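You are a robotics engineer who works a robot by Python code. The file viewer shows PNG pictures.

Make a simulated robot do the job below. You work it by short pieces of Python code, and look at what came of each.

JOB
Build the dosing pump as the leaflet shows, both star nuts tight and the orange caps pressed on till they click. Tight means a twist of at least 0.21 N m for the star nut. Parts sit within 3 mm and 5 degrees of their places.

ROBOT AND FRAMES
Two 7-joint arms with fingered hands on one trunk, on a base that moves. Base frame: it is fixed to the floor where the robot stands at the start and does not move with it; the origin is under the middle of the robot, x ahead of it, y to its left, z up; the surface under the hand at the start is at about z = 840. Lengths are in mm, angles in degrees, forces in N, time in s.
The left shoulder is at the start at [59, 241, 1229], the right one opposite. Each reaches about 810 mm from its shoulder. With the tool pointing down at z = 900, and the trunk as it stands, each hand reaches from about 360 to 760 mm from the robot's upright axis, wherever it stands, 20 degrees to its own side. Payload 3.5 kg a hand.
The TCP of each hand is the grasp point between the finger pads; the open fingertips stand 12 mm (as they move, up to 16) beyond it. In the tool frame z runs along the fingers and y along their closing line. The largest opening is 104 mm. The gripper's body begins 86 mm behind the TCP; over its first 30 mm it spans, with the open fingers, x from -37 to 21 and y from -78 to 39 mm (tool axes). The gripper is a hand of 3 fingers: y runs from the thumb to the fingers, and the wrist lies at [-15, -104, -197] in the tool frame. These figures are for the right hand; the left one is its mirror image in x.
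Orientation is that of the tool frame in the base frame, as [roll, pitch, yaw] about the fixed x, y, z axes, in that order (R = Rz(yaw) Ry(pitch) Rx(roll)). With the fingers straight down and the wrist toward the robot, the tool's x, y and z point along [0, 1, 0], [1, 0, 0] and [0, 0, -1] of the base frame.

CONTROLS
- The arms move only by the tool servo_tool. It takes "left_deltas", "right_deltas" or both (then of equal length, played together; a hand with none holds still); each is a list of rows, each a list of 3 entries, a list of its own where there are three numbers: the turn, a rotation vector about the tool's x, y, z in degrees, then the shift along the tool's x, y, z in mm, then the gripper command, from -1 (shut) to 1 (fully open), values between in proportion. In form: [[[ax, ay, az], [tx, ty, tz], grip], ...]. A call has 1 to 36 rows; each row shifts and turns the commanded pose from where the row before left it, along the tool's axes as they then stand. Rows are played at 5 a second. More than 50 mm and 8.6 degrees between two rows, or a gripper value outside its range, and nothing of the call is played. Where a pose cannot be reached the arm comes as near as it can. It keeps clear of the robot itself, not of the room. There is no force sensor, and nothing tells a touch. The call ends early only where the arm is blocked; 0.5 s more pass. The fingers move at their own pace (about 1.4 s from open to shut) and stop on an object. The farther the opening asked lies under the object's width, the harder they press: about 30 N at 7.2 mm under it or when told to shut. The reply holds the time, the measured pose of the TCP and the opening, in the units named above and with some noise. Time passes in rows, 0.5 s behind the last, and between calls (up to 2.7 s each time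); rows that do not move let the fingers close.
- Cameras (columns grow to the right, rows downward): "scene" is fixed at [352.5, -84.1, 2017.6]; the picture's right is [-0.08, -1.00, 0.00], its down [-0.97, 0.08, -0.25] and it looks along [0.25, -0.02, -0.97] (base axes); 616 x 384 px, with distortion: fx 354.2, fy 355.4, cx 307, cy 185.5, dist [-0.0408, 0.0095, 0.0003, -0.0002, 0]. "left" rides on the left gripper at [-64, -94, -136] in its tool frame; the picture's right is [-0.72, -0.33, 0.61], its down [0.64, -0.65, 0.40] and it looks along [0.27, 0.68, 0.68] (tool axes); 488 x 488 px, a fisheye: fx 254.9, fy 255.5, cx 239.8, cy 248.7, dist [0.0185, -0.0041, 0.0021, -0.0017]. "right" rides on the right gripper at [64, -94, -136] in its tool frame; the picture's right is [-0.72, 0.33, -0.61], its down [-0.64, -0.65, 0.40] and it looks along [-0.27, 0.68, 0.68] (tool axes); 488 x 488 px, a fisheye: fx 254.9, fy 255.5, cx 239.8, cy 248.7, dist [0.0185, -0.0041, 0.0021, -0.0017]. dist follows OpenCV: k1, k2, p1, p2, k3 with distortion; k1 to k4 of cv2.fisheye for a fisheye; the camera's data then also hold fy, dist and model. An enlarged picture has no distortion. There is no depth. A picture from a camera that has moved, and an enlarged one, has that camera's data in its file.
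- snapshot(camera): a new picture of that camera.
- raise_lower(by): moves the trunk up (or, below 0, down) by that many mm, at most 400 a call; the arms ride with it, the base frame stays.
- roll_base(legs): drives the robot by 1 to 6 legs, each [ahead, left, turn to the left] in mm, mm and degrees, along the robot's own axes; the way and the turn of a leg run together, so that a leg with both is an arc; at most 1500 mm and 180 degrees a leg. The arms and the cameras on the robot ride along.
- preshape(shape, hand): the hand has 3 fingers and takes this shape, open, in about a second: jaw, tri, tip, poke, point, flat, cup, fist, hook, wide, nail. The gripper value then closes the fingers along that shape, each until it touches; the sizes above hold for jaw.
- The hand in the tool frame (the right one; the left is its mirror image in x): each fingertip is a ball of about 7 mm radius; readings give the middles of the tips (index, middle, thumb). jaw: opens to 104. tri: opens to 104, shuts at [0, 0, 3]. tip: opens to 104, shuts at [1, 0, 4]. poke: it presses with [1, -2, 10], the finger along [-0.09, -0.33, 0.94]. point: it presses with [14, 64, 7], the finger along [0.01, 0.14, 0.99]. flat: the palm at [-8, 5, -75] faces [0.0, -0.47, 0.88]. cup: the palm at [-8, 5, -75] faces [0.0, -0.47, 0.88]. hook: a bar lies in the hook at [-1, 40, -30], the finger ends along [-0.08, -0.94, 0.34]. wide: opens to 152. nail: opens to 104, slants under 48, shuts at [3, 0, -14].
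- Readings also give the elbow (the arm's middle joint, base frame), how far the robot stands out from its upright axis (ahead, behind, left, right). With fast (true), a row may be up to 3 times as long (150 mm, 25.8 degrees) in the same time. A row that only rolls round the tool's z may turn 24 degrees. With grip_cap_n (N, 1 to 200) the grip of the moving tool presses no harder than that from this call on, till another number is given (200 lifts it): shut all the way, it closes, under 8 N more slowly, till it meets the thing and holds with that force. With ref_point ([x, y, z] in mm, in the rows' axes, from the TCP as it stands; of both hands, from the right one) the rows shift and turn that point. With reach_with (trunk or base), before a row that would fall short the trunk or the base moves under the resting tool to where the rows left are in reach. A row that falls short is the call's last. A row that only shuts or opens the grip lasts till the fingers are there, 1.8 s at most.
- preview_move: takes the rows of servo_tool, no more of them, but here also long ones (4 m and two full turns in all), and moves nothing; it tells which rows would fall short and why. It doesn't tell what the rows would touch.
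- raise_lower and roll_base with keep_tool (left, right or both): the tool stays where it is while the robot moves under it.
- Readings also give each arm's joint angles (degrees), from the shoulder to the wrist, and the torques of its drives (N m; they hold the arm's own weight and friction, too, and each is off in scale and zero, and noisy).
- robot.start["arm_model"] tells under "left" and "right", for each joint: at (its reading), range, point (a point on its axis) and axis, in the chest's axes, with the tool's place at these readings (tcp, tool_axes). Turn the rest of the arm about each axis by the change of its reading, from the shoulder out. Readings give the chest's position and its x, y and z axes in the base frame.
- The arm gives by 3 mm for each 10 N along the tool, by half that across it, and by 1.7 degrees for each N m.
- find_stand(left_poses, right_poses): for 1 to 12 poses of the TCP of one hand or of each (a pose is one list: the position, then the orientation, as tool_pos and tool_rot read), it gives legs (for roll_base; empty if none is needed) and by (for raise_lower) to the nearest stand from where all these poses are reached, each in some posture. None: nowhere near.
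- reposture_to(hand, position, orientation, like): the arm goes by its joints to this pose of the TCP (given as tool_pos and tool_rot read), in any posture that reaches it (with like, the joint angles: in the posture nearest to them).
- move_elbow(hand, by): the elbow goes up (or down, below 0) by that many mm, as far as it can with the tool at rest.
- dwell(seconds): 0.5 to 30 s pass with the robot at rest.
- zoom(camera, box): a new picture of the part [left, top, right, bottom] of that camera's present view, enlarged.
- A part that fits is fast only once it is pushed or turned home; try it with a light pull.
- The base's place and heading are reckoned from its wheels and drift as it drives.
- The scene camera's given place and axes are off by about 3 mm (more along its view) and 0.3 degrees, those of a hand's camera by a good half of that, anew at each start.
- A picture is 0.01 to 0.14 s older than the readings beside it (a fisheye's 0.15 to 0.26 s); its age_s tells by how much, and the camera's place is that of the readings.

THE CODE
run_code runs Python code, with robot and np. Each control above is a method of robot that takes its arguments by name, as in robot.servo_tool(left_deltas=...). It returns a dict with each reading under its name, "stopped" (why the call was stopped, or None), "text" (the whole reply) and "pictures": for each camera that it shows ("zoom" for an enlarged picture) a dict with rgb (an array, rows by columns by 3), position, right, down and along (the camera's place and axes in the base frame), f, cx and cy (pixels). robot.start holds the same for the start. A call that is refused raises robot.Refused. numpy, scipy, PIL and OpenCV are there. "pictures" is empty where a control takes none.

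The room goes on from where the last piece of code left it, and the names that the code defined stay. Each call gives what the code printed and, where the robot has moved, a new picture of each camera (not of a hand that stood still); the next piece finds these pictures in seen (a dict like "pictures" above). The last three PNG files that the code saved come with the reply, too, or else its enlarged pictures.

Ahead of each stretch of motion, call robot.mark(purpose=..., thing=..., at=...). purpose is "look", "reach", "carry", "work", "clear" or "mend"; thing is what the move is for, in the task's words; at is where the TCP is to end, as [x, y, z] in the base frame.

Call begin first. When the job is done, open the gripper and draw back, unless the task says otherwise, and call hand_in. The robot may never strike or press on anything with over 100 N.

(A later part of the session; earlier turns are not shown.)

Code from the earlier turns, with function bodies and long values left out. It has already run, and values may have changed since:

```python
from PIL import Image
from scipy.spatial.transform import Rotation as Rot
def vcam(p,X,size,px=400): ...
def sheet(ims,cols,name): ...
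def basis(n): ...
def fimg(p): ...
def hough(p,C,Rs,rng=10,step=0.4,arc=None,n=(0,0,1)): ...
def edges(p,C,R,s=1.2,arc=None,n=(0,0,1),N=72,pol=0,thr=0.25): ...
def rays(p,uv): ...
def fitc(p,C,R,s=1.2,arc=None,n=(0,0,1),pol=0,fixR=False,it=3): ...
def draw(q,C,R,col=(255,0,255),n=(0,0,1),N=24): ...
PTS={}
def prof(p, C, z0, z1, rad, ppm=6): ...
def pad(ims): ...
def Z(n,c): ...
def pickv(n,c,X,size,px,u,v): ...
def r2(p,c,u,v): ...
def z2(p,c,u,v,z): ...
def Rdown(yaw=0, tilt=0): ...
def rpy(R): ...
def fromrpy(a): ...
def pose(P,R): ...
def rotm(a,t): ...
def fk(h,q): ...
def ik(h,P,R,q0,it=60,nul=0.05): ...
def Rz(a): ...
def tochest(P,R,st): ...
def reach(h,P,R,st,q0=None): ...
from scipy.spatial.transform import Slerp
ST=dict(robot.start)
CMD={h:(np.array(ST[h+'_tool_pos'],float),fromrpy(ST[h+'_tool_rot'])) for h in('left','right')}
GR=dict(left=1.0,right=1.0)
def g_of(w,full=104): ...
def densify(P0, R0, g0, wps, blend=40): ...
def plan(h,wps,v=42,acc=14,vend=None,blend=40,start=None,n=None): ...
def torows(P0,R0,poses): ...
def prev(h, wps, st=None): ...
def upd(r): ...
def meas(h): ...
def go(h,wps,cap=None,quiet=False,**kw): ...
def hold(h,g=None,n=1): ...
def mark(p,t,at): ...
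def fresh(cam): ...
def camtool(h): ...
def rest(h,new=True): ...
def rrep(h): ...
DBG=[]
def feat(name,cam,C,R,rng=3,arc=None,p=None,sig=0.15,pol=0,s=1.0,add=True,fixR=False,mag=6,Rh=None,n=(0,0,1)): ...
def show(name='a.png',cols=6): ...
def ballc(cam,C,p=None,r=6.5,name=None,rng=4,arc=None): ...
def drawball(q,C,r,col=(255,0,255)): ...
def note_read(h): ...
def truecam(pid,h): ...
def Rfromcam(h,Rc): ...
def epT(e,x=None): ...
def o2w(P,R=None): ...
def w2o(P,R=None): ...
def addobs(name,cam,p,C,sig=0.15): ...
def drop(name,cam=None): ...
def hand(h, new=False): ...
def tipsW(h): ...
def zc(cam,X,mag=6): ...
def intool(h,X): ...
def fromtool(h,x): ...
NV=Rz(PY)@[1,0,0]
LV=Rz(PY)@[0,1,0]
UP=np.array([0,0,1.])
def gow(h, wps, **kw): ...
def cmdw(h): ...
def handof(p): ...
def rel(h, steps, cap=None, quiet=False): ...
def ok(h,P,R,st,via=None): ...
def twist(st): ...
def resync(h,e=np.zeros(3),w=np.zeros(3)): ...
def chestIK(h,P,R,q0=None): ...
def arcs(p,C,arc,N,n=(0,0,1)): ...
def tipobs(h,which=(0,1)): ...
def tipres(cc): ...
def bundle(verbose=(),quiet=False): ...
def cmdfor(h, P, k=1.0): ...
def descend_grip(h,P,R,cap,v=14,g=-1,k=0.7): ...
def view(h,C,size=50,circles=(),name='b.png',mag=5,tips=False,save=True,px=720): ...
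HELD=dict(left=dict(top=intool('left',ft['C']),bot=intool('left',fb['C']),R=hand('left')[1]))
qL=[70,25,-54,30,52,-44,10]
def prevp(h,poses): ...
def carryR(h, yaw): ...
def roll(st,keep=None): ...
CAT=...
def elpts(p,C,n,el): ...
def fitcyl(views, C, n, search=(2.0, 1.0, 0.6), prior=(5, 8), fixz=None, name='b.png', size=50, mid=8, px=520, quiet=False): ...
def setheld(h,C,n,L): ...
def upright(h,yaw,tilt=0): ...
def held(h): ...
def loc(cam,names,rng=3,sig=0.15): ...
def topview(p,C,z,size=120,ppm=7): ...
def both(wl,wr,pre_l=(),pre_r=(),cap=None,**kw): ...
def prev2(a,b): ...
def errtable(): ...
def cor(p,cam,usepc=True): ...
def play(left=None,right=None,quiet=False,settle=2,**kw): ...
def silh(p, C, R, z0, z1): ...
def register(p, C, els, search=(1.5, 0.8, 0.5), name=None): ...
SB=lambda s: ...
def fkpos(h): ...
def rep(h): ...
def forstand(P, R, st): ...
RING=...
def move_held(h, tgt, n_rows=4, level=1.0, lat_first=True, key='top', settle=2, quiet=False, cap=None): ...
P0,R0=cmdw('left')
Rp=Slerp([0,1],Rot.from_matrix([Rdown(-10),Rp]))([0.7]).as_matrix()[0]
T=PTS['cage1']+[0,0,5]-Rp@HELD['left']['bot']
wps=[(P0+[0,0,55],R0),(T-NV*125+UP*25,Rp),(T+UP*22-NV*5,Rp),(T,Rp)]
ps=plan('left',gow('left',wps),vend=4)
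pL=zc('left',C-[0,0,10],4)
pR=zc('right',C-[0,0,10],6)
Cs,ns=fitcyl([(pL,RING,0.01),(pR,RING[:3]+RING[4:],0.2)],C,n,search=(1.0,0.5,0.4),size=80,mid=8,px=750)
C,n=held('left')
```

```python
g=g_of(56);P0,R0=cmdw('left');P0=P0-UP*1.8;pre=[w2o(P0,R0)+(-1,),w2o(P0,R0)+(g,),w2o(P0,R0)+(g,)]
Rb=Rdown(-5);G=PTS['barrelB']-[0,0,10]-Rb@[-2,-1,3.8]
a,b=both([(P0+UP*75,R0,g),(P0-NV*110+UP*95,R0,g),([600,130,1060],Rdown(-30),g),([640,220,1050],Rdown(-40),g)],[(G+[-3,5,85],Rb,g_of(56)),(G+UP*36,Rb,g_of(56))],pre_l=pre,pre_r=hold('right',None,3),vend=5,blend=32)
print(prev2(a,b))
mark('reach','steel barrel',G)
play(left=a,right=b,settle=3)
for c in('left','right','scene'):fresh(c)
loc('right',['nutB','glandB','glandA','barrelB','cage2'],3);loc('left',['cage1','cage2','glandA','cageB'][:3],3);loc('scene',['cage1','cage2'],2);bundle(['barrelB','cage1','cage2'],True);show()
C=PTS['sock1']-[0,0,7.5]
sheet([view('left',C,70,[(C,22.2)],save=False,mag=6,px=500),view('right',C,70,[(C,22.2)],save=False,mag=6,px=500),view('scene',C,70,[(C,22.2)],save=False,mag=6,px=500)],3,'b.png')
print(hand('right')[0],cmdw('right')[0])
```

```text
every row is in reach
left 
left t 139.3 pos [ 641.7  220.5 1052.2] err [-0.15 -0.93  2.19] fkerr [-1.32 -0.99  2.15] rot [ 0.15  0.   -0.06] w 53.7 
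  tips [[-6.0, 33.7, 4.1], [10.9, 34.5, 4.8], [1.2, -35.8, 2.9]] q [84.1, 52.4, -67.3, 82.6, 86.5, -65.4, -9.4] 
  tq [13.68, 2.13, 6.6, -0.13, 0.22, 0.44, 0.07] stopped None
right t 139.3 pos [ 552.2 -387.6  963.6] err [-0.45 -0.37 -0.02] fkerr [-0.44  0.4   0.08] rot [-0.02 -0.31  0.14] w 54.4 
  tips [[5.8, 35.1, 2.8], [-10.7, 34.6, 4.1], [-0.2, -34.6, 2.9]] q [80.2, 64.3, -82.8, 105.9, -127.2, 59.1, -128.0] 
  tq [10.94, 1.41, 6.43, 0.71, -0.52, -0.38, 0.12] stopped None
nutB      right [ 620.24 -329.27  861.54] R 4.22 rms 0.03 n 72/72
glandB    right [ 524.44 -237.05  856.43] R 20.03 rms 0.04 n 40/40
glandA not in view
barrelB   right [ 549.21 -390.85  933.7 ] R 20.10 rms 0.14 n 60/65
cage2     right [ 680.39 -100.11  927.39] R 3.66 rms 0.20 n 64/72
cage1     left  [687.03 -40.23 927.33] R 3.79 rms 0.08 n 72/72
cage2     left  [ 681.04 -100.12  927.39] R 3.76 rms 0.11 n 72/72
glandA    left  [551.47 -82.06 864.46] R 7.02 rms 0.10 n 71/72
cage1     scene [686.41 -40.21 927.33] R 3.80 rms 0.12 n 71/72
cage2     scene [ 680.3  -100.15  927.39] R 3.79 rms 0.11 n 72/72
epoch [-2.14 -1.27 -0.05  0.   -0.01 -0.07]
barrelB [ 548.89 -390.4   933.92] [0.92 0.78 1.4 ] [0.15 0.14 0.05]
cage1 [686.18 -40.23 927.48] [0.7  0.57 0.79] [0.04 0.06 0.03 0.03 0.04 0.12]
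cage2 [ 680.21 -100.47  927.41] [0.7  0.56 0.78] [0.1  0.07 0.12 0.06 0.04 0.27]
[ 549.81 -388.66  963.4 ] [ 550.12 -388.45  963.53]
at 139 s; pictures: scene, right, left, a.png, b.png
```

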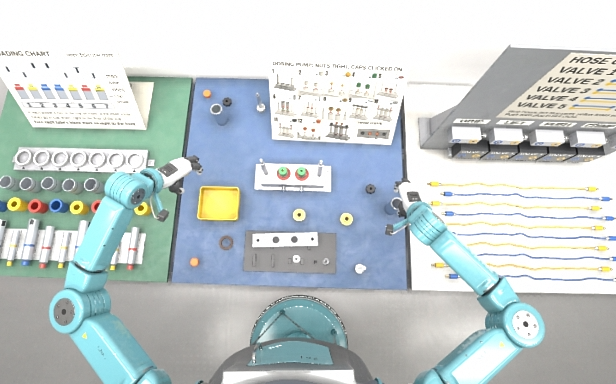

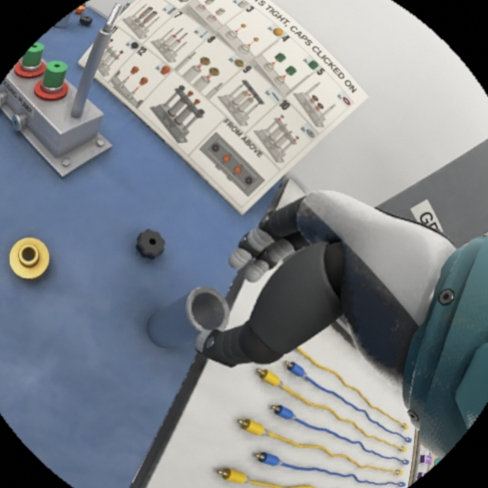

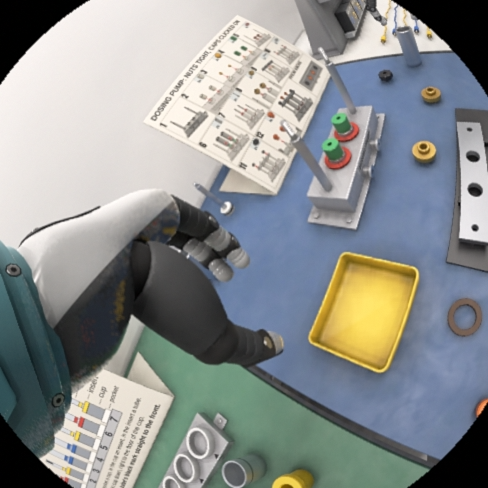

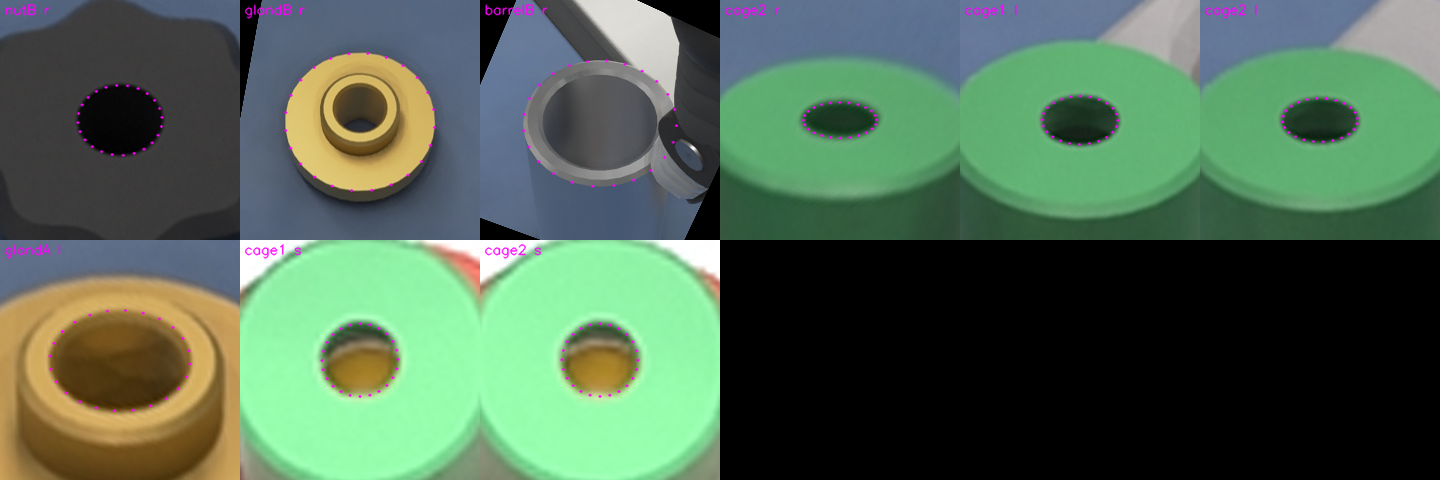

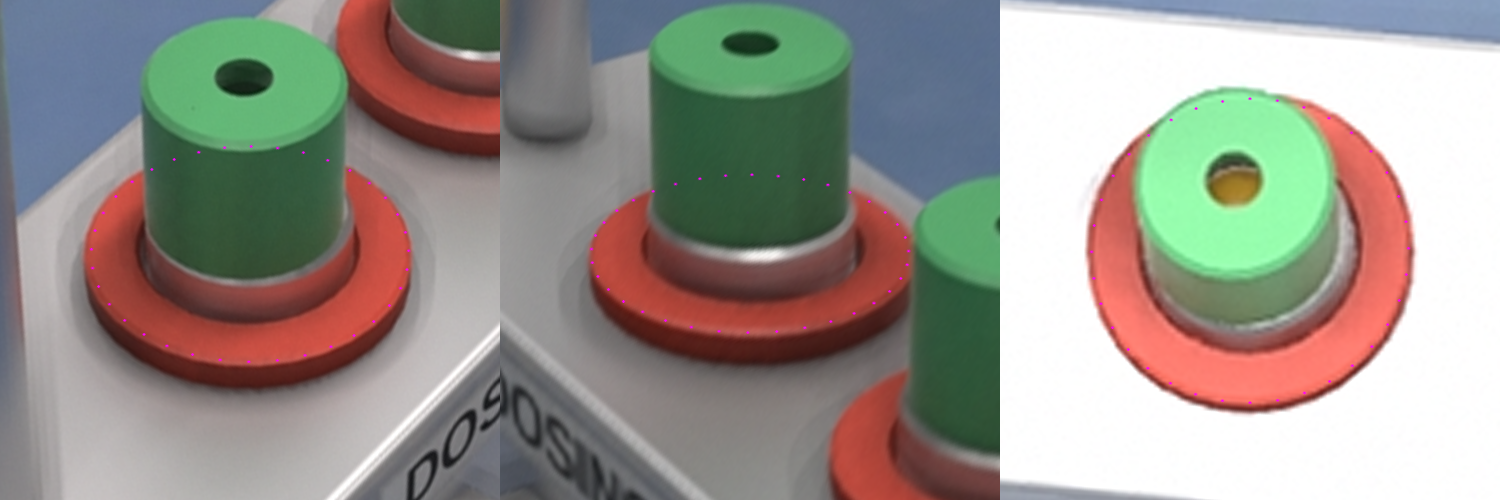

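```python
BT=PTS['barrelB'].copy()
pb_=zc('right',BT,5);fi=feat('in','right',BT,16.6,0,p=pb_,add=False,s=0.7,arc=(-200,20));fo=feat('out','right',BT,19,0,p=pb_,add=False,s=0.6,arc=(-200,20));feat('bore','right',BT-[0,0,1.5],15.2,0,p=pb_,add=False,s=0.7,arc=(-230,-130));show()
G=BT-[0,0,10]-Rb@[-2,-1,3.8]
descend_grip('right',G,Rb,20,k=0.7)
fresh('right');loc('right',['nutB','glandB'],3);bundle([],True);DBG.clear()
p=zc('right',BT-[0,0,40],3);print(hand('right')[0])
q=vcam(p,BT-[0,0,40],130,800);draw(q,BT,20);draw(q,BT-[0,0,93],20);Image.fromarray(q['rgb']).save('b.png')
```

```text
in        right [ 549.64 -390.99  933.92] R 16.33 rms 0.04 n 36/40
out       right [ 549.68 -391.17  933.92] R 19.13 rms 0.10 n 43/43
bore      right [ 549.84 -391.13  932.42] R 15.05 rms 0.04 n 18/18
right t 142.7 pos [ 554.  -387.7  928.6] err [ 1.2  -0.57  0.69] fkerr [ 1.01 -0.23  0.69] rot [-0.02 -0.31  0.13] w 32.8 
  tips [[5.9, 19.8, 4.1], [-11.1, 20.3, 4.8], [0.0, -27.9, 2.5]] q [76.2, 63.0, -84.0, 103.5, -131.4, 55.0, -126.1] 
  tq [10.63, 1.59, 6.26, 1.01, -0.5, -0.24, 0.12] stopped None
nutB      right [ 620.46 -329.06  861.64] R 4.22 rms 0.03 n 72/72
glandB not in view
epoch [-2.16 -1.27 -0.06  0.01 -0.01 -0.07]
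last pose corr [-0.15  0.23 -0.03 -0.   -0.   -0.  ]
[ 551.07 -389.01  928.16]
at 143 s; pictures: scene, right, a.png, b.png
```

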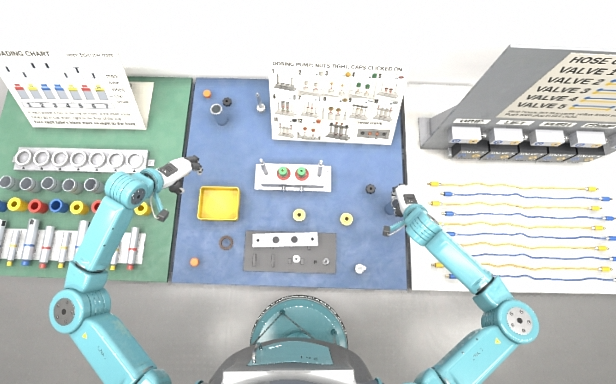

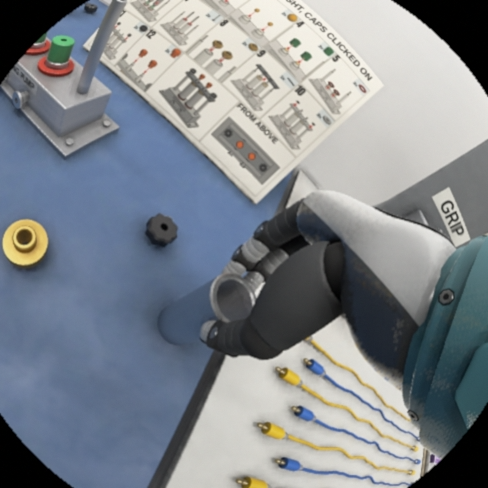

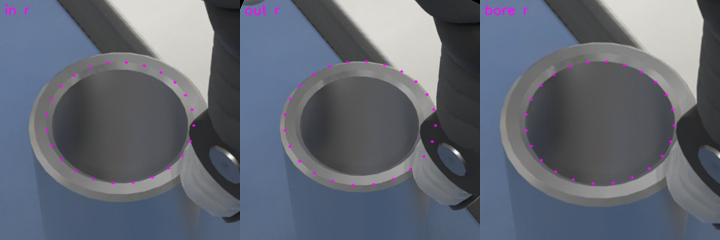

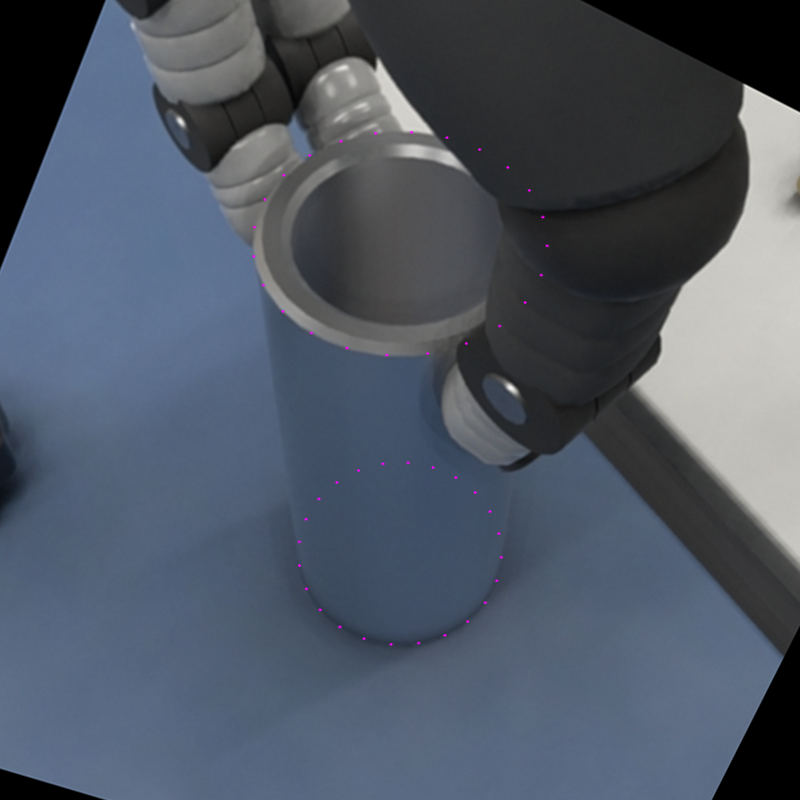

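```python
BAR=lambda s:[('c',0,20,(-190,15) if s>0 else (-15,190)),('c',0.3,15.05,(-215,-120) if s>0 else (120,215)),('c',92.7,20,(-80,80)),('s',8,88,20,-s),('s',62,88,20,s)]
Cs,ns=fitcyl([(p,BAR(1)[:3],0.01)],BT,UP,search=(1.0,0.6,0.4),fixz=(BT[2],0.3),size=130,mid=40,px=500,name='c.png')
setheld('right',Cs,ns,93.7);print(HELD['right']);tq0=np.array(ST['right_joint torques'])
P0,R0=cmdw('right');Rp=Rdown(-6);T=PTS['cage2']+[0,0,7]-Rp@HELD['right']['bot']
wps=[(P0+[0,0,95],R0),(T-NV*115+UP*22,Rp),(T+UP*18-NV*5,Rp),(T,Rp)]
ps=plan('right',gow('right',wps),v=36,acc=10,vend=4,blend=50);print(prevp('right',ps+[w2o(T-UP*40,Rp)+(-1,)]))
mark('carry','steel barrel',T-UP*38)
play(right=ps,settle=4)
for c in('left','right'):fresh(c)
loc('right',['glandA','cage1','nutB'],3);loc('left',['glandA','cage1','glandB'],3)
bundle([],True);DBG.clear()
C,n=held('right');pR=zc('right',C-[0,0,55],3);pL=zc('left',C-[0,0,55],4.5)
Cs,ns=fitcyl([(pR,BAR(1),0.01),(pL,[('c',92.7,20,(-80,80)),('s',40,88,20,1),('s',40,88,20,-1)],0.15)],C,n,search=(2,1.0,0.5,0.4),size=150,mid=60,px=800)
print('pred',C,'fit',Cs,'bottom',Cs-93.7*ns,PTS['cage2'],PTS['sock2'])
```

```text
C [ 548.46 -390.26  934.35] tilt(x,y) deg [ 0.02 -0.19] sd [0.18 0.11 0.21 0.1  0.06] shifts [ 0. -0.] inl 84/91
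{'top': array([-1.47, -2.46, -6.2 ]), 'bot': array([-1.15, -3.02, 87.5 ]), 'n': array([-0.  ,  0.01, -1.  ]), 'L': 93.7}
every row is in reach
right t 147.6 pos [ 684.8  -99.4 1021.3] err [-0.76 -1.13 -0.67] fkerr [ 0.41 -0.31 -0.38] rot [-0.03 -0.31  0.03] w 28.5 
  tips [[7.0, 18.8, 3.5], [-12.2, 20.3, 4.3], [-0.3, -26.7, 2.1]] q [91.5, 6.3, -83.7, 59.9, -128.5, 72.2, -120.2] 
  tq [18.38, -0.68, 6.2, 0.85, -0.95, -0.6, 0.18] stopped None
glandA    right [549.56 -82.41 864.52] R 7.04 rms 0.07 n 71/72
cage1     right [685.54 -40.56 927.48] R 3.91 rms 0.05 n 71/72
nutB      right [ 619.12 -329.48  861.65] R 4.02 rms 0.09 n 72/72
glandA    left  [550.43 -82.44 864.52] R 7.03 rms 0.11 n 72/72
cage1     left  [686.18 -40.53 927.48] R 3.79 rms 0.08 n 72/72
glandB    left  [ 524.54 -237.05  856.51] R 20.09 rms 0.18 n 28/40
epoch [-2.11 -1.22 -0.06  0.01 -0.01 -0.06]
last pose corr [-0.12  0.33 -0.24 -0.    0.    0.  ]
C [ 680.57 -101.98 1026.75] tilt(x,y) deg [-0.47 -0.96] sd [0.13 0.09 0.16 0.07 0.05] shifts [ 0.    0.   -0.    0.06] inl 273/282
pred [ 680.4  -101.42 1027.71] fit [ 680.57 -101.98 1026.75] bottom [ 681.33 -100.41  933.06] [ 680.15 -100.46  927.47] [ 679.07 -100.59  903.69]
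at 148 s; pictures: scene, right, c.png, b.png
```

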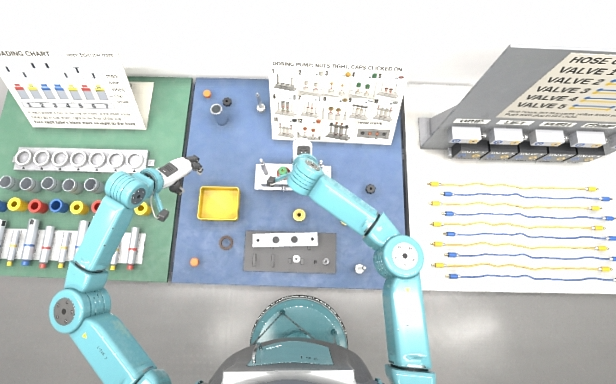

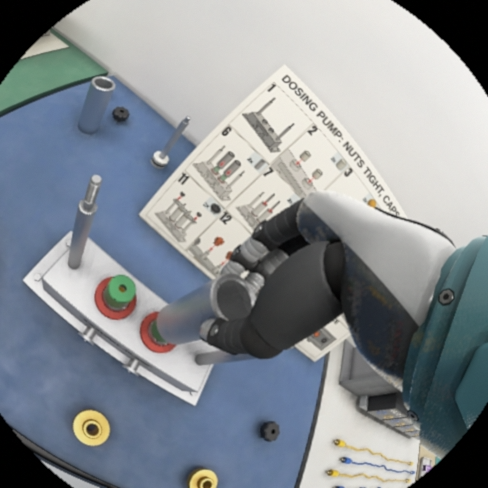

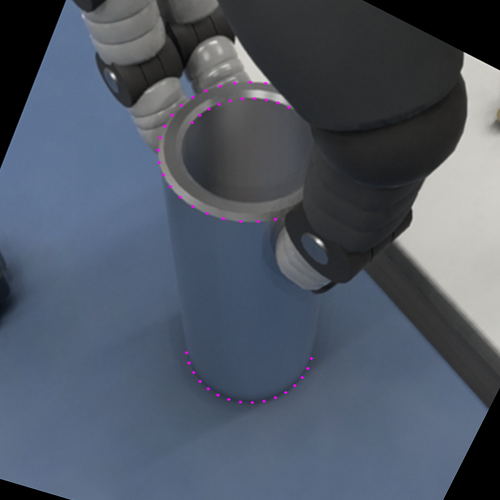

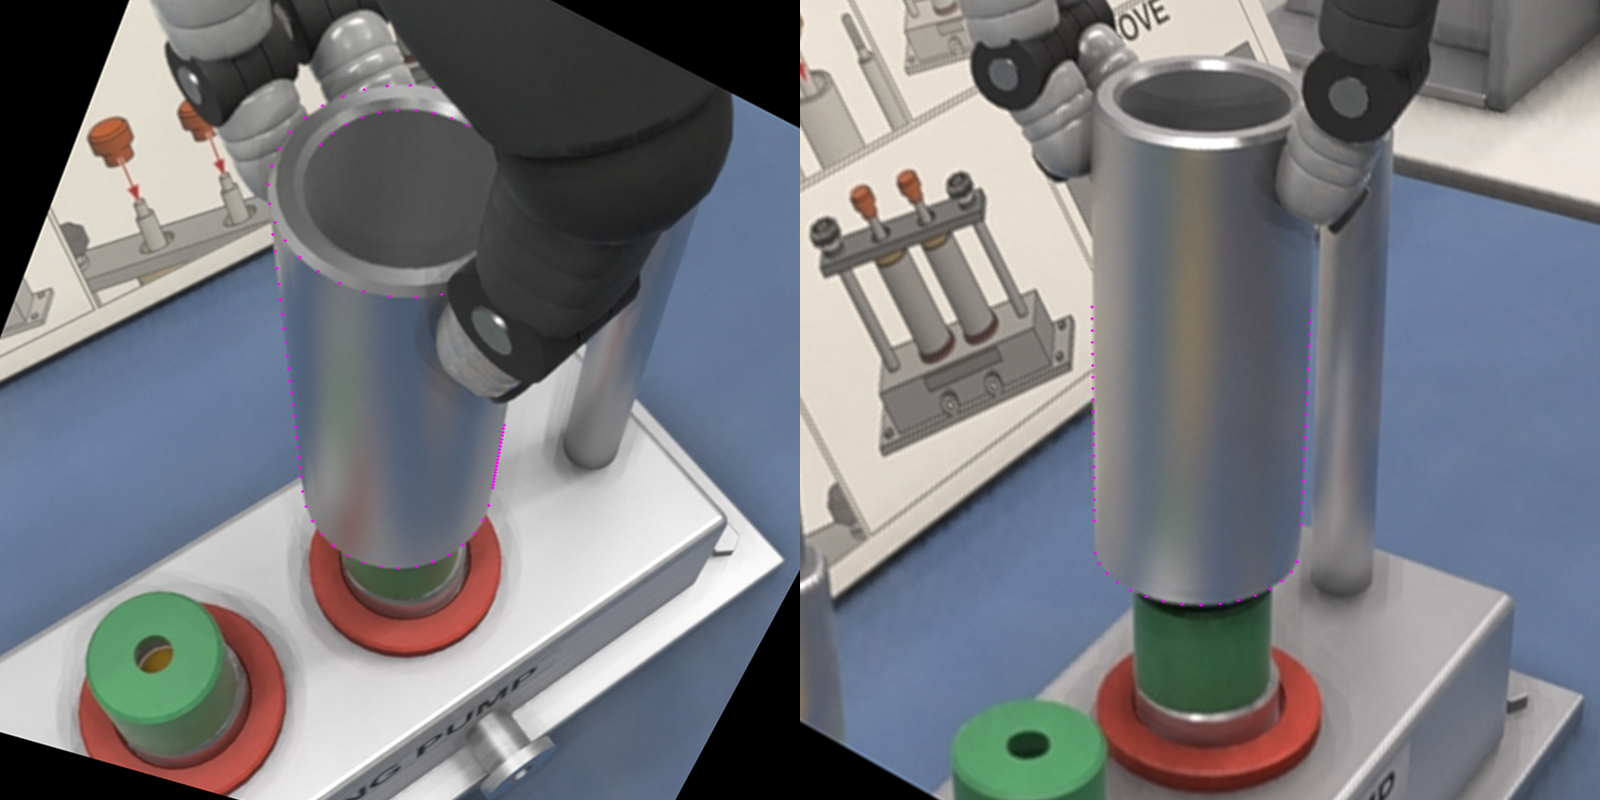

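```python
setheld('right',Cs,ns,93.7)
def insert(h,tgt,dzs,key='bot',level=1.0,nlat=2,settle=2,cap=None):
    # lateral correction in the first rows, then straight down through the given heights (fractions of the drop)
    P,R=hand(h);H=HELD[h];C=P+R@H[key];n=R@H['n'];w=np.cross(n,UP)*level;Pc,Rc=cmdw(h);d=np.array(tgt,float)-C;ps=[]
    for k,s in enumerate(dzs):
        u=min(1,(k+1)/nlat);Rk=Rot.from_rotvec(w*u).as_matrix()@Rc;Ck=Pc+Rc@H[key]+d*[u,u,s];ps.append(w2o(Ck-Rk@H[key],Rk)+(GR[h],))
    return play(**{h:ps},settle=settle,**({'grip_cap_n':cap} if cap else {}))
insert('right',[679.6,-100.5,896.3],[.04,.1,.18,.28,.42,.56,.68,.78,.87,.94,.98,1])
for c in('left','right'):fresh(c)
loc('right',['glandA','cage1','nutB'],3);bundle([],True);DBG.clear()
C,n=held('right');pR=zc('right',C-[0,0,55],3);pL=zc('left',C-[0,0,55],4.5)
Cs,ns=fitcyl([(pR,BAR(1),0.01),(pL,[('c',92.7,20,(-80,80)),('s',40,88,20,1),('s',40,88,20,-1)],0.15)],C,n,search=(2,1.0,0.5,0.4),size=150,mid=60,px=800)
print('pred',C,'fit',Cs,'bottom',Cs-93.7*ns)
```

```text
right t 150.7 pos [685.5 -97.  985.3] err [ 0.96 -0.12  0.13] fkerr [0.76 0.98 1.17] rot [ 0.08 -0.28  0.14] w 29.2 
  tips [[7.0, 18.8, 3.5], [-10.9, 20.1, 2.9], [-0.3, -26.7, 2.1]] q [88.7, 4.8, -85.8, 57.5, -130.2, 69.6, -119.4] 
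  tq [18.64, -1.69, 6.19, 0.82, -0.94, -0.54, 0.15] stopped None
glandA    right [550.88 -82.11 864.6 ] R 6.91 rms 0.12 n 70/72
cage1     right [686.9  -40.1  927.53] R 3.93 rms 0.05 n 72/72
nutB      right [ 620.75 -329.27  861.73] R 4.00 rms 0.11 n 72/72
epoch [-2.15 -1.23 -0.08  0.01 -0.01 -0.06]
last pose corr [-0.23  0.54 -0.13 -0.02 -0.    0.01]
C [ 679.77 -100.04  990.56] tilt(x,y) deg [0.39 0.51] sd [0.14 0.09 0.17 0.07 0.05] shifts [-0.   -0.    0.1  -0.11] inl 263/281
pred [ 679.91 -100.03  990.14] fit [ 679.77 -100.04  990.56] bottom [ 679.13 -100.87  896.87]
at 151 s; pictures: scene, right, b.png
```

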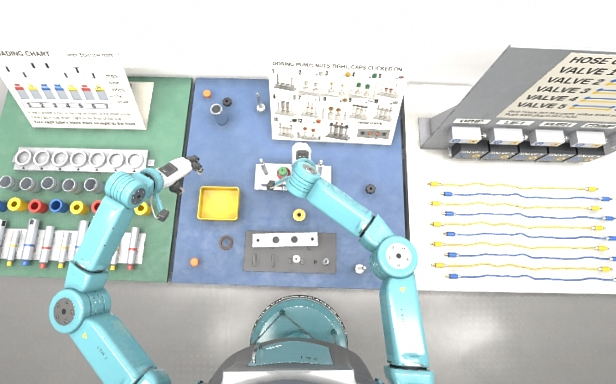

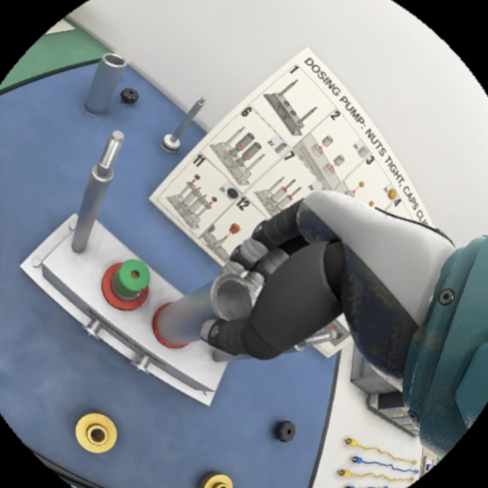

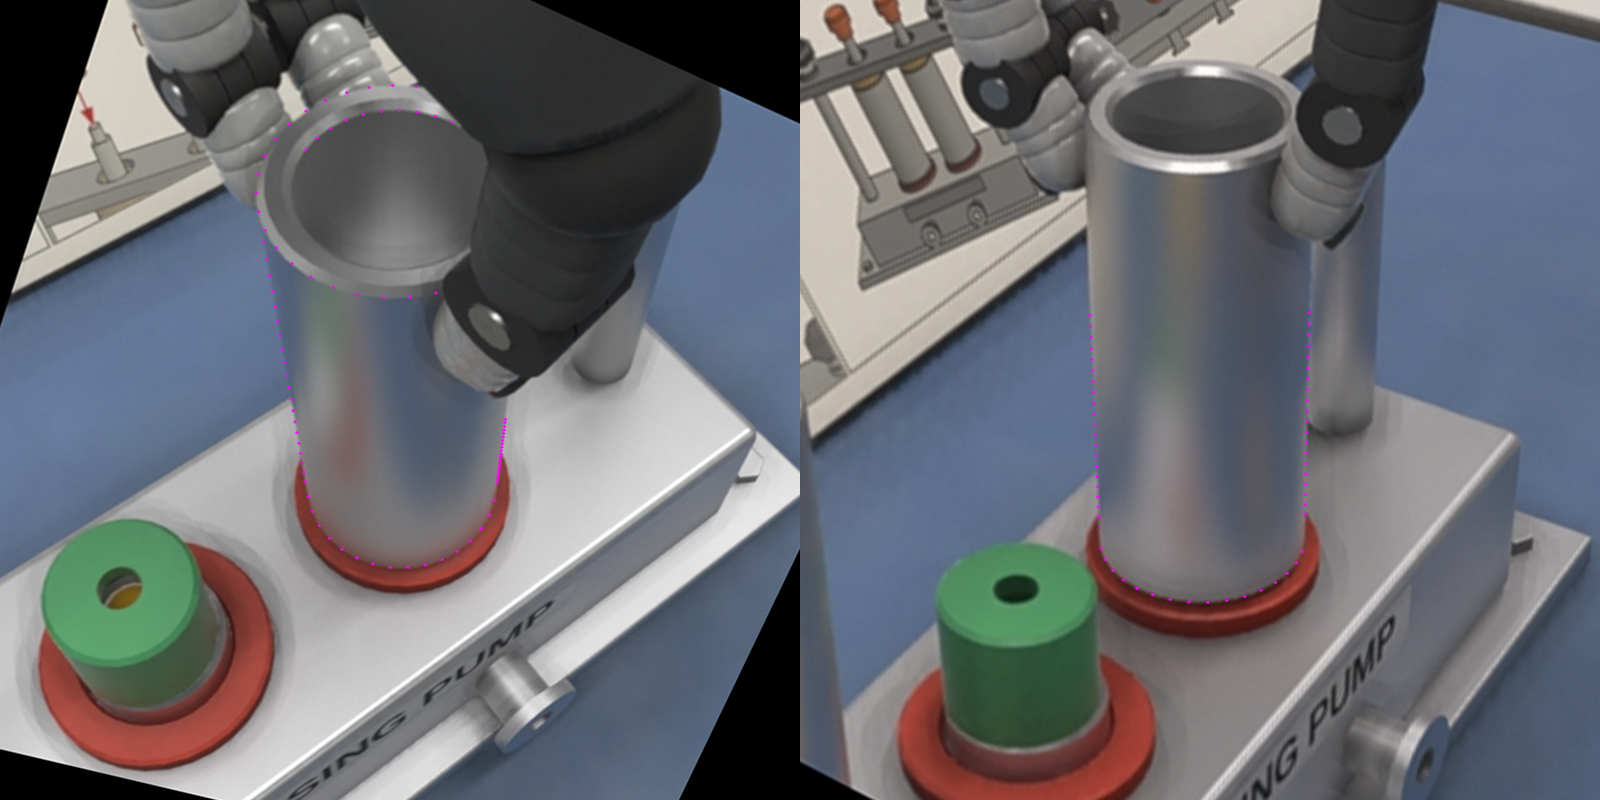

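```python
F2=(168,-35,-24)
for n,P,y in[('barA',[915,170,928],-8),('pistA',[950,27,934],-25),('pistAhi',[950,27,1100],-25),('s1',[686,-41,985],-12),('s1hi',[686,-41,1115],-12)]:
    print(n,reach('left',P,Rdown(y),F2+(0,),qL))
g=g_of(56);P0,R0=cmdw('right');P0=P0-UP*1.3;pre=[w2o(P0,R0)+(-1,),w2o(P0,R0)+(g,),w2o(P0,R0)+(g,)]
Pl,Rl=forstand([885,170,1040],Rdown(-10),F2);Pr,Rr=forstand([545,-300,1070],Rdown(0),F2)
a,b=both([(Pl,Rl,g_of(56))],[(P0+UP*55,R0,g),(P0-NV*110+UP*75,R0,g),(Pr,Rr,g_of(30))],pre_l=hold('left',None,3),pre_r=pre,blend=28)
print(Pl,Pr,prev2(a,b))
```

```text
barA (array([ 59.8 ,  57.5 , -51.52,  70.75,  53.97, -56.18,  27.86]), np.float64(2.300423738240823e-13), np.float64(58.82051046939722))
pistA (array([ 71.96,  34.07, -52.54,  46.14,  56.88, -54.95,   4.81]), np.float64(1.8487357376211166e-13), np.float64(44.144544613663975))
pistAhi (array([ 89.39,  35.56, -53.5 ,  48.89,  59.55, -73.02,   5.65]), np.float64(1.6138272276883123e-13), np.float64(41.97513738619658))
s1 (array([ 68.35,  48.74, -67.42, 125.33,  38.79, -94.96,  78.3 ]), np.float64(1.0682271988923773e-13), np.float64(18.66659350311133))
s1hi (array([  95.27,   48.95,  -71.31,  123.56,   61.89, -100.84,   78.97]), np.float64(1.351992055667658e-13), np.float64(14.16077812789365))
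[ 630.54  411.9  1040.  ] [ 475.07 -146.96 1070.  ] every row is in reach
left
at 151 s; pictures: scene
```

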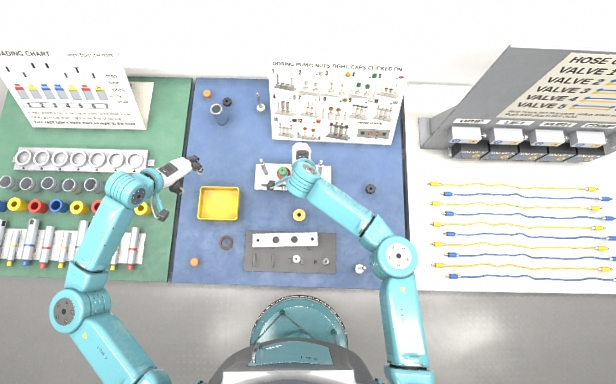

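```python
F2=(163,-35,-24)
mark('reach','second steel barrel',[915,168,928])
play(left=a,right=b,settle=0)
r=roll(F2);upd(robot.dwell(seconds=0.5))
for c in('left','right','scene'):fresh(c)
PTS['barrel2']=np.array([679.2,-100.6,989.5]);CAT['barrel2']=CAT['barrel1']=(19.9,None)
loc('left',['barrelA','nutA'],8);feat('capA','left',[1020,220,860],13.1,8,arc=(90,270),add=False)
loc('right',['cage1','glandA','glandB','nutB','barrel2'],8);loc('scene',['barrel2'],3)
bundle(['barrelA','barrel2'],True);show()
```

```text
left t 154.9 pos [ 631.5  412.3 1042.4] err [-0.69 -0.88  2.37] fkerr [-0.28 -1.74  3.69] rot [-0.01  0.09 -0.  ] w 53.7 
  tips [[-6.0, 33.7, 4.1], [10.9, 34.5, 4.8], [1.2, -35.8, 2.9]] q [82.5, 68.8, -69.0, 85.1, 65.6, -65.6, 31.9] 
  tq [11.32, 3.39, 6.68, -0.48, -0.16, 0.38, 0.01] stopped None
right t 154.9 pos [ 478.4 -145.6 1068.8] err [ 1.05  0.25 -1.3 ] fkerr [ 0.84 -0.82  0.22] rot [-0.21 -0.3   0.  ] w 28.9 
  tips [[5.8, 19.7, 3.6], [-10.9, 23.0, 4.0], [0.0, -19.8, 3.0]] q [93.2, 40.3, -78.5, 124.7, -118.8, 80.5, -119.5] 
  tq [11.22, -0.39, 5.75, -0.17, -0.65, -0.41, 0.14] stopped None
leg [131.7  26.7 -20.3] -> [164.1 -37.1 -23.6] None 156.7
barrelA   left  [913.16 170.28 934.4 ] R 19.79 rms 0.14 n 65/70
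nutA      left  [979.93 149.03 861.21] R 4.21 rms 0.04 n 72/72
capA      left  [1018.06  221.05  860.  ] R 13.06 rms 0.05 n 36/36
cage1     right [686.21 -36.45 927.52] R 3.75 rms 0.14 n 72/72
glandA    right [549.77 -78.96 864.58] R 7.07 rms 0.07 n 72/72
glandB    right [ 524.04 -234.42  856.55] R 20.12 rms 0.04 n 40/40
nutB      right [ 620.04 -326.72  861.7 ] R 4.17 rms 0.05 n 72/72
barrel2   right [680.98 -96.6  989.5 ] R 20.28 rms 0.16 n 56/64
barrel2   scene [ 680.43 -100.46  989.5 ] R 19.05 rms 0.09 n 70/72
epoch [-0.81 -2.98 -0.18  0.    0.   -0.15]
barrel2 [ 680.25 -100.41  989.86] [0.83 0.63 1.03] [0.05 0.05]
barrelA [915.33 168.91 934.4 ] [0.93 0.7  1.07] [0.41 0.29 0.1  0.36 0.11]
at 157 s; pictures: scene, right, left, a.png
```

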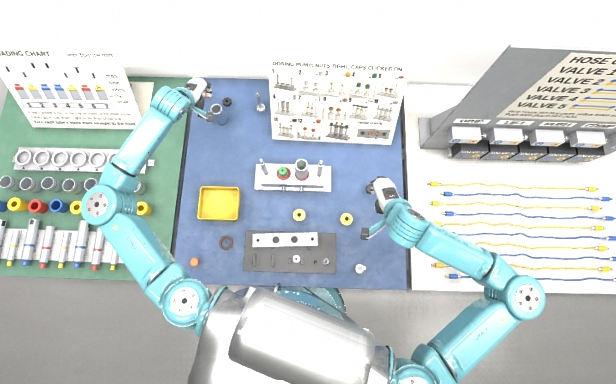

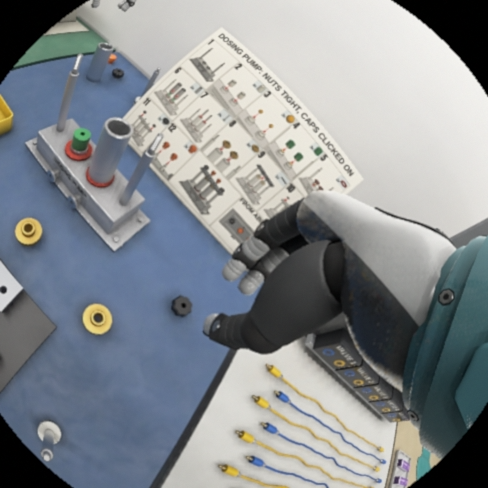

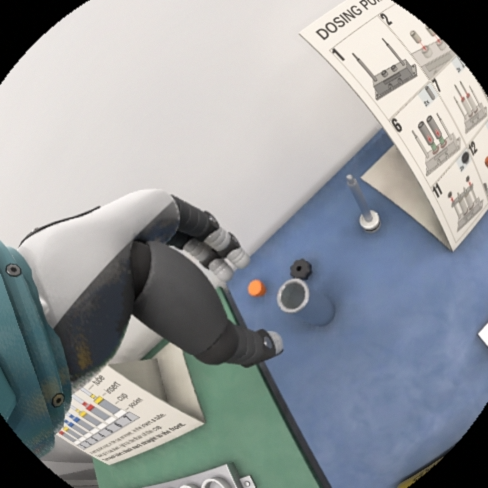

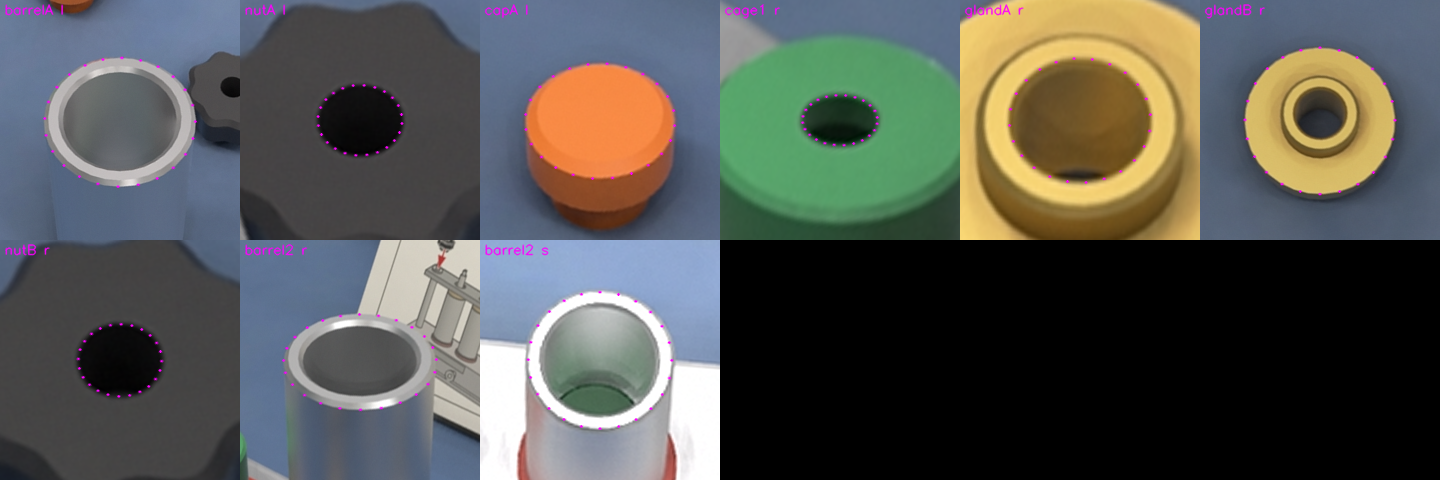

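```python
CMD['left']=(CMD['left'][0]+[-0.6,-0.7,1.8],CMD['left'][1])
BT=PTS['barrelA'].copy();Rb=Rdown(-8);G=BT-[0,0,10]-Rb@[1.8,-2,3.8]
ps=plan('left',gow('left',[(G+[0,0,62],Rb,g_of(56)),(G,Rb,g_of(56))]),v=30,vend=3,blend=30);print(prevp('left',ps))
play(left=ps+[ps[-1],(ps[-1][0],ps[-1][1],-1)],grip_cap_n=20)
fresh('left');loc('left',['nutA'],3);feat('pistAtop','left',PTS['pistAtop'],2.75,2);bundle([],True);DBG.clear()
p=zc('left',BT-[0,0,40],3);print(hand('left')[0],G)
f=feat('t','left',BT,20,3,p=p,arc=(0,190),add=False);DBG.clear()
Cs,ns=fitcyl([(p,BAR(-1)[:3],0.01)],f['C'],UP,search=(1.5,0.8,0.4),fixz=(BT[2],0.3),size=130,mid=40,px=700)
setheld('left',Cs,ns,93.7);print(HELD['left'])
```

```text
every row is in reach
left t 161.3 pos [918.9 171.4 928.5] err [1.62 0.71 0.13] fkerr [1.5  1.81 1.04] rot [ 0.09 -0.11  0.05] w 32.0 
  tips [[-6.4, 20.0, 3.7], [11.0, 20.3, 4.7], [-0.6, -27.6, 3.4]] q [72.1, 58.1, -70.5, 66.8, 61.3, -50.4, 30.2] 
  tq [12.59, 5.02, 6.44, -0.45, -0.02, 0.28, 0.03] stopped None
nutA      left  [981.89 146.95 861.22] R 4.25 rms 0.03 n 72/72
pistAtop  left  [948.97  27.32 955.  ] R 3.62 rms 0.14 n 61/67
epoch [-1.03 -2.94 -0.02  0.01 -0.   -0.13]
last pose corr [-0.46 -0.   -0.67 -0.01  0.   -0.01]
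[918.11 167.89 929.24] [917.06 166.85 928.2 ]
t         left  [915.11 169.09 934.4 ] R 20.07 rms 0.11 n 23/32
C [915.34 169.06 934.2 ] tilt(x,y) deg [-0.32 -0.31] sd [0.19 0.08 0.21 0.1  0.06] shifts [0. 0.] inl 81/91
{'top': array([ 0.77, -2.88, -4.97]), 'bot': array([ 1.58, -2.82, 88.71]), 'n': array([-0.01, -0.  , -1.  ]), 'L': 93.7}
at 161 s; pictures: scene, left, b.png
```

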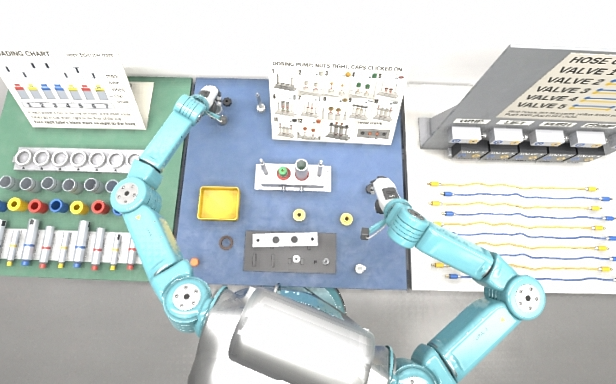

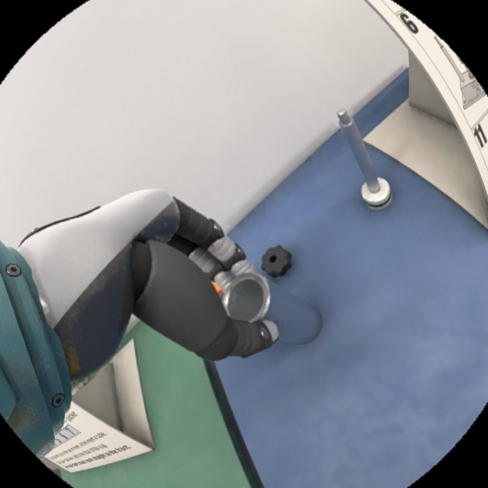

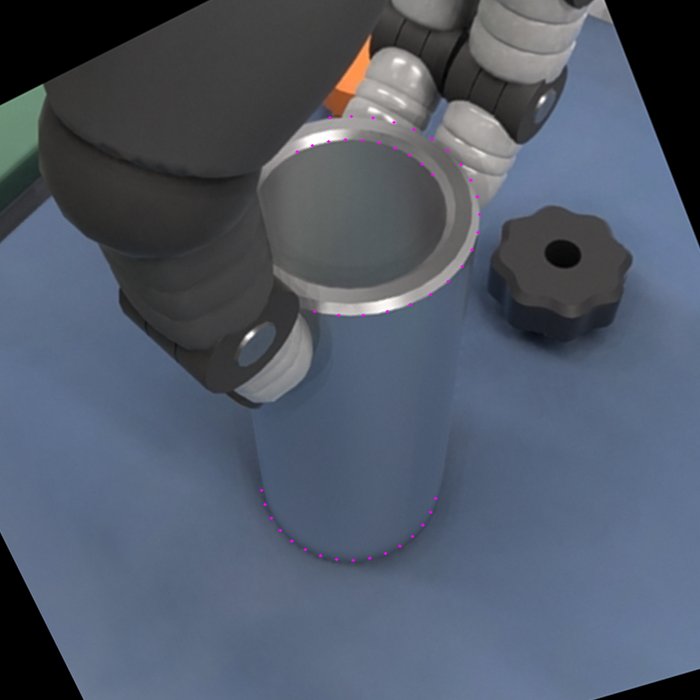

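```python
P0,R0=cmdw('left');Rp=Rdown(-10);T=PTS['cage1']+[0,0,7]-Rp@HELD['left']['bot']
wps=[(P0+[0,0,85],R0),(T+NV*85+UP*24+LV*6,Rp),(T+UP*20+NV*3,Rp),(T,Rp)]
ps=plan('left',gow('left',wps),v=34,acc=10,vend=4,blend=40);print(prevp('left',ps+[w2o(T-UP*40,Rp)+(-1,)]))
W=np.array([o2w(q[0]) for q in ps]);print('min dist to stud',np.hypot(*(W-PTS['stud1top'])[:,:2].T).min())
mark('carry','second steel barrel',T-UP*38)
play(left=ps,settle=4)
for c in('left','right'):fresh(c)
loc('right',['glandA','barrel2','nutB','glandB'],3);loc('left',['glandA','barrel2','glandB','nutB'],3)
bundle([],True);DBG.clear()
C,n=held('left');pL=zc('left',C-[0,0,55],3);pR=zc('right',C-[0,0,55],4.5)
Cs,ns=fitcyl([(pL,BAR(-1),0.01),(pR,[('c',92.7,20,(-80,20)),('s',50,88,20,-1),('c',0,20,(0,180))],0.15)],C,n,search=(2,1.0,0.5,0.4),size=150,mid=60,px=800)
print('pred',C,'fit',Cs,'bottom',Cs-93.7*ns,PTS['cage1'],PTS['sock1'])
```

```text
every row is in reach
min dist to stud 59.053014226770465
left t 166.0 pos [ 689.8  -38.7 1024.8] err [0.15 0.43 1.54] fkerr [ 1.26  1.11 -0.3 ] rot [ 0.06  0.29 -0.03] w 28.9 
  tips [[-6.5, 19.6, 3.1], [12.9, 18.9, 4.4], [0.3, -27.4, 2.6]] q [81.3, 49.0, -73.7, 123.4, 47.7, -95.3, 81.3] 
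  tq [13.35, 2.43, 7.74, -0.62, -0.82, 0.14, 0.05] stopped None
glandA    right [550.59 -80.68 864.59] R 7.06 rms 0.07 n 72/72
barrel2   right [681.39 -98.79 989.85] R 20.19 rms 0.16 n 55/64
nutB      right [ 620.54 -328.47  861.72] R 4.16 rms 0.05 n 72/72
glandB    right [ 524.68 -236.02  856.56] R 20.12 rms 0.05 n 40/40
glandA    left  [550.32 -82.38 864.59] R 6.96 rms 0.13 n 72/72
barrel2   left  [ 680.11 -100.76  989.85] R 20.06 rms 0.07 n 56/64
glandB not in view
nutB not in view
epoch [-1.01 -3.08 -0.14  0.01 -0.   -0.13]
last pose corr [-0.32  0.18 -0.09 -0.   -0.   -0.  ]
C [ 686.99  -39.23 1027.67] tilt(x,y) deg [0.26 0.32] sd [0.15 0.06 0.17 0.08 0.04] shifts [-0.    0.    0.21  0.45] inl 247/266
pred [ 686.46  -40.24 1029.27] fit [ 686.99  -39.23 1027.67] bottom [686.56 -39.76 933.97] [686.17 -40.28 927.53] [685.68 -41.11 903.45]
at 166 s; pictures: scene, left, b.png
```

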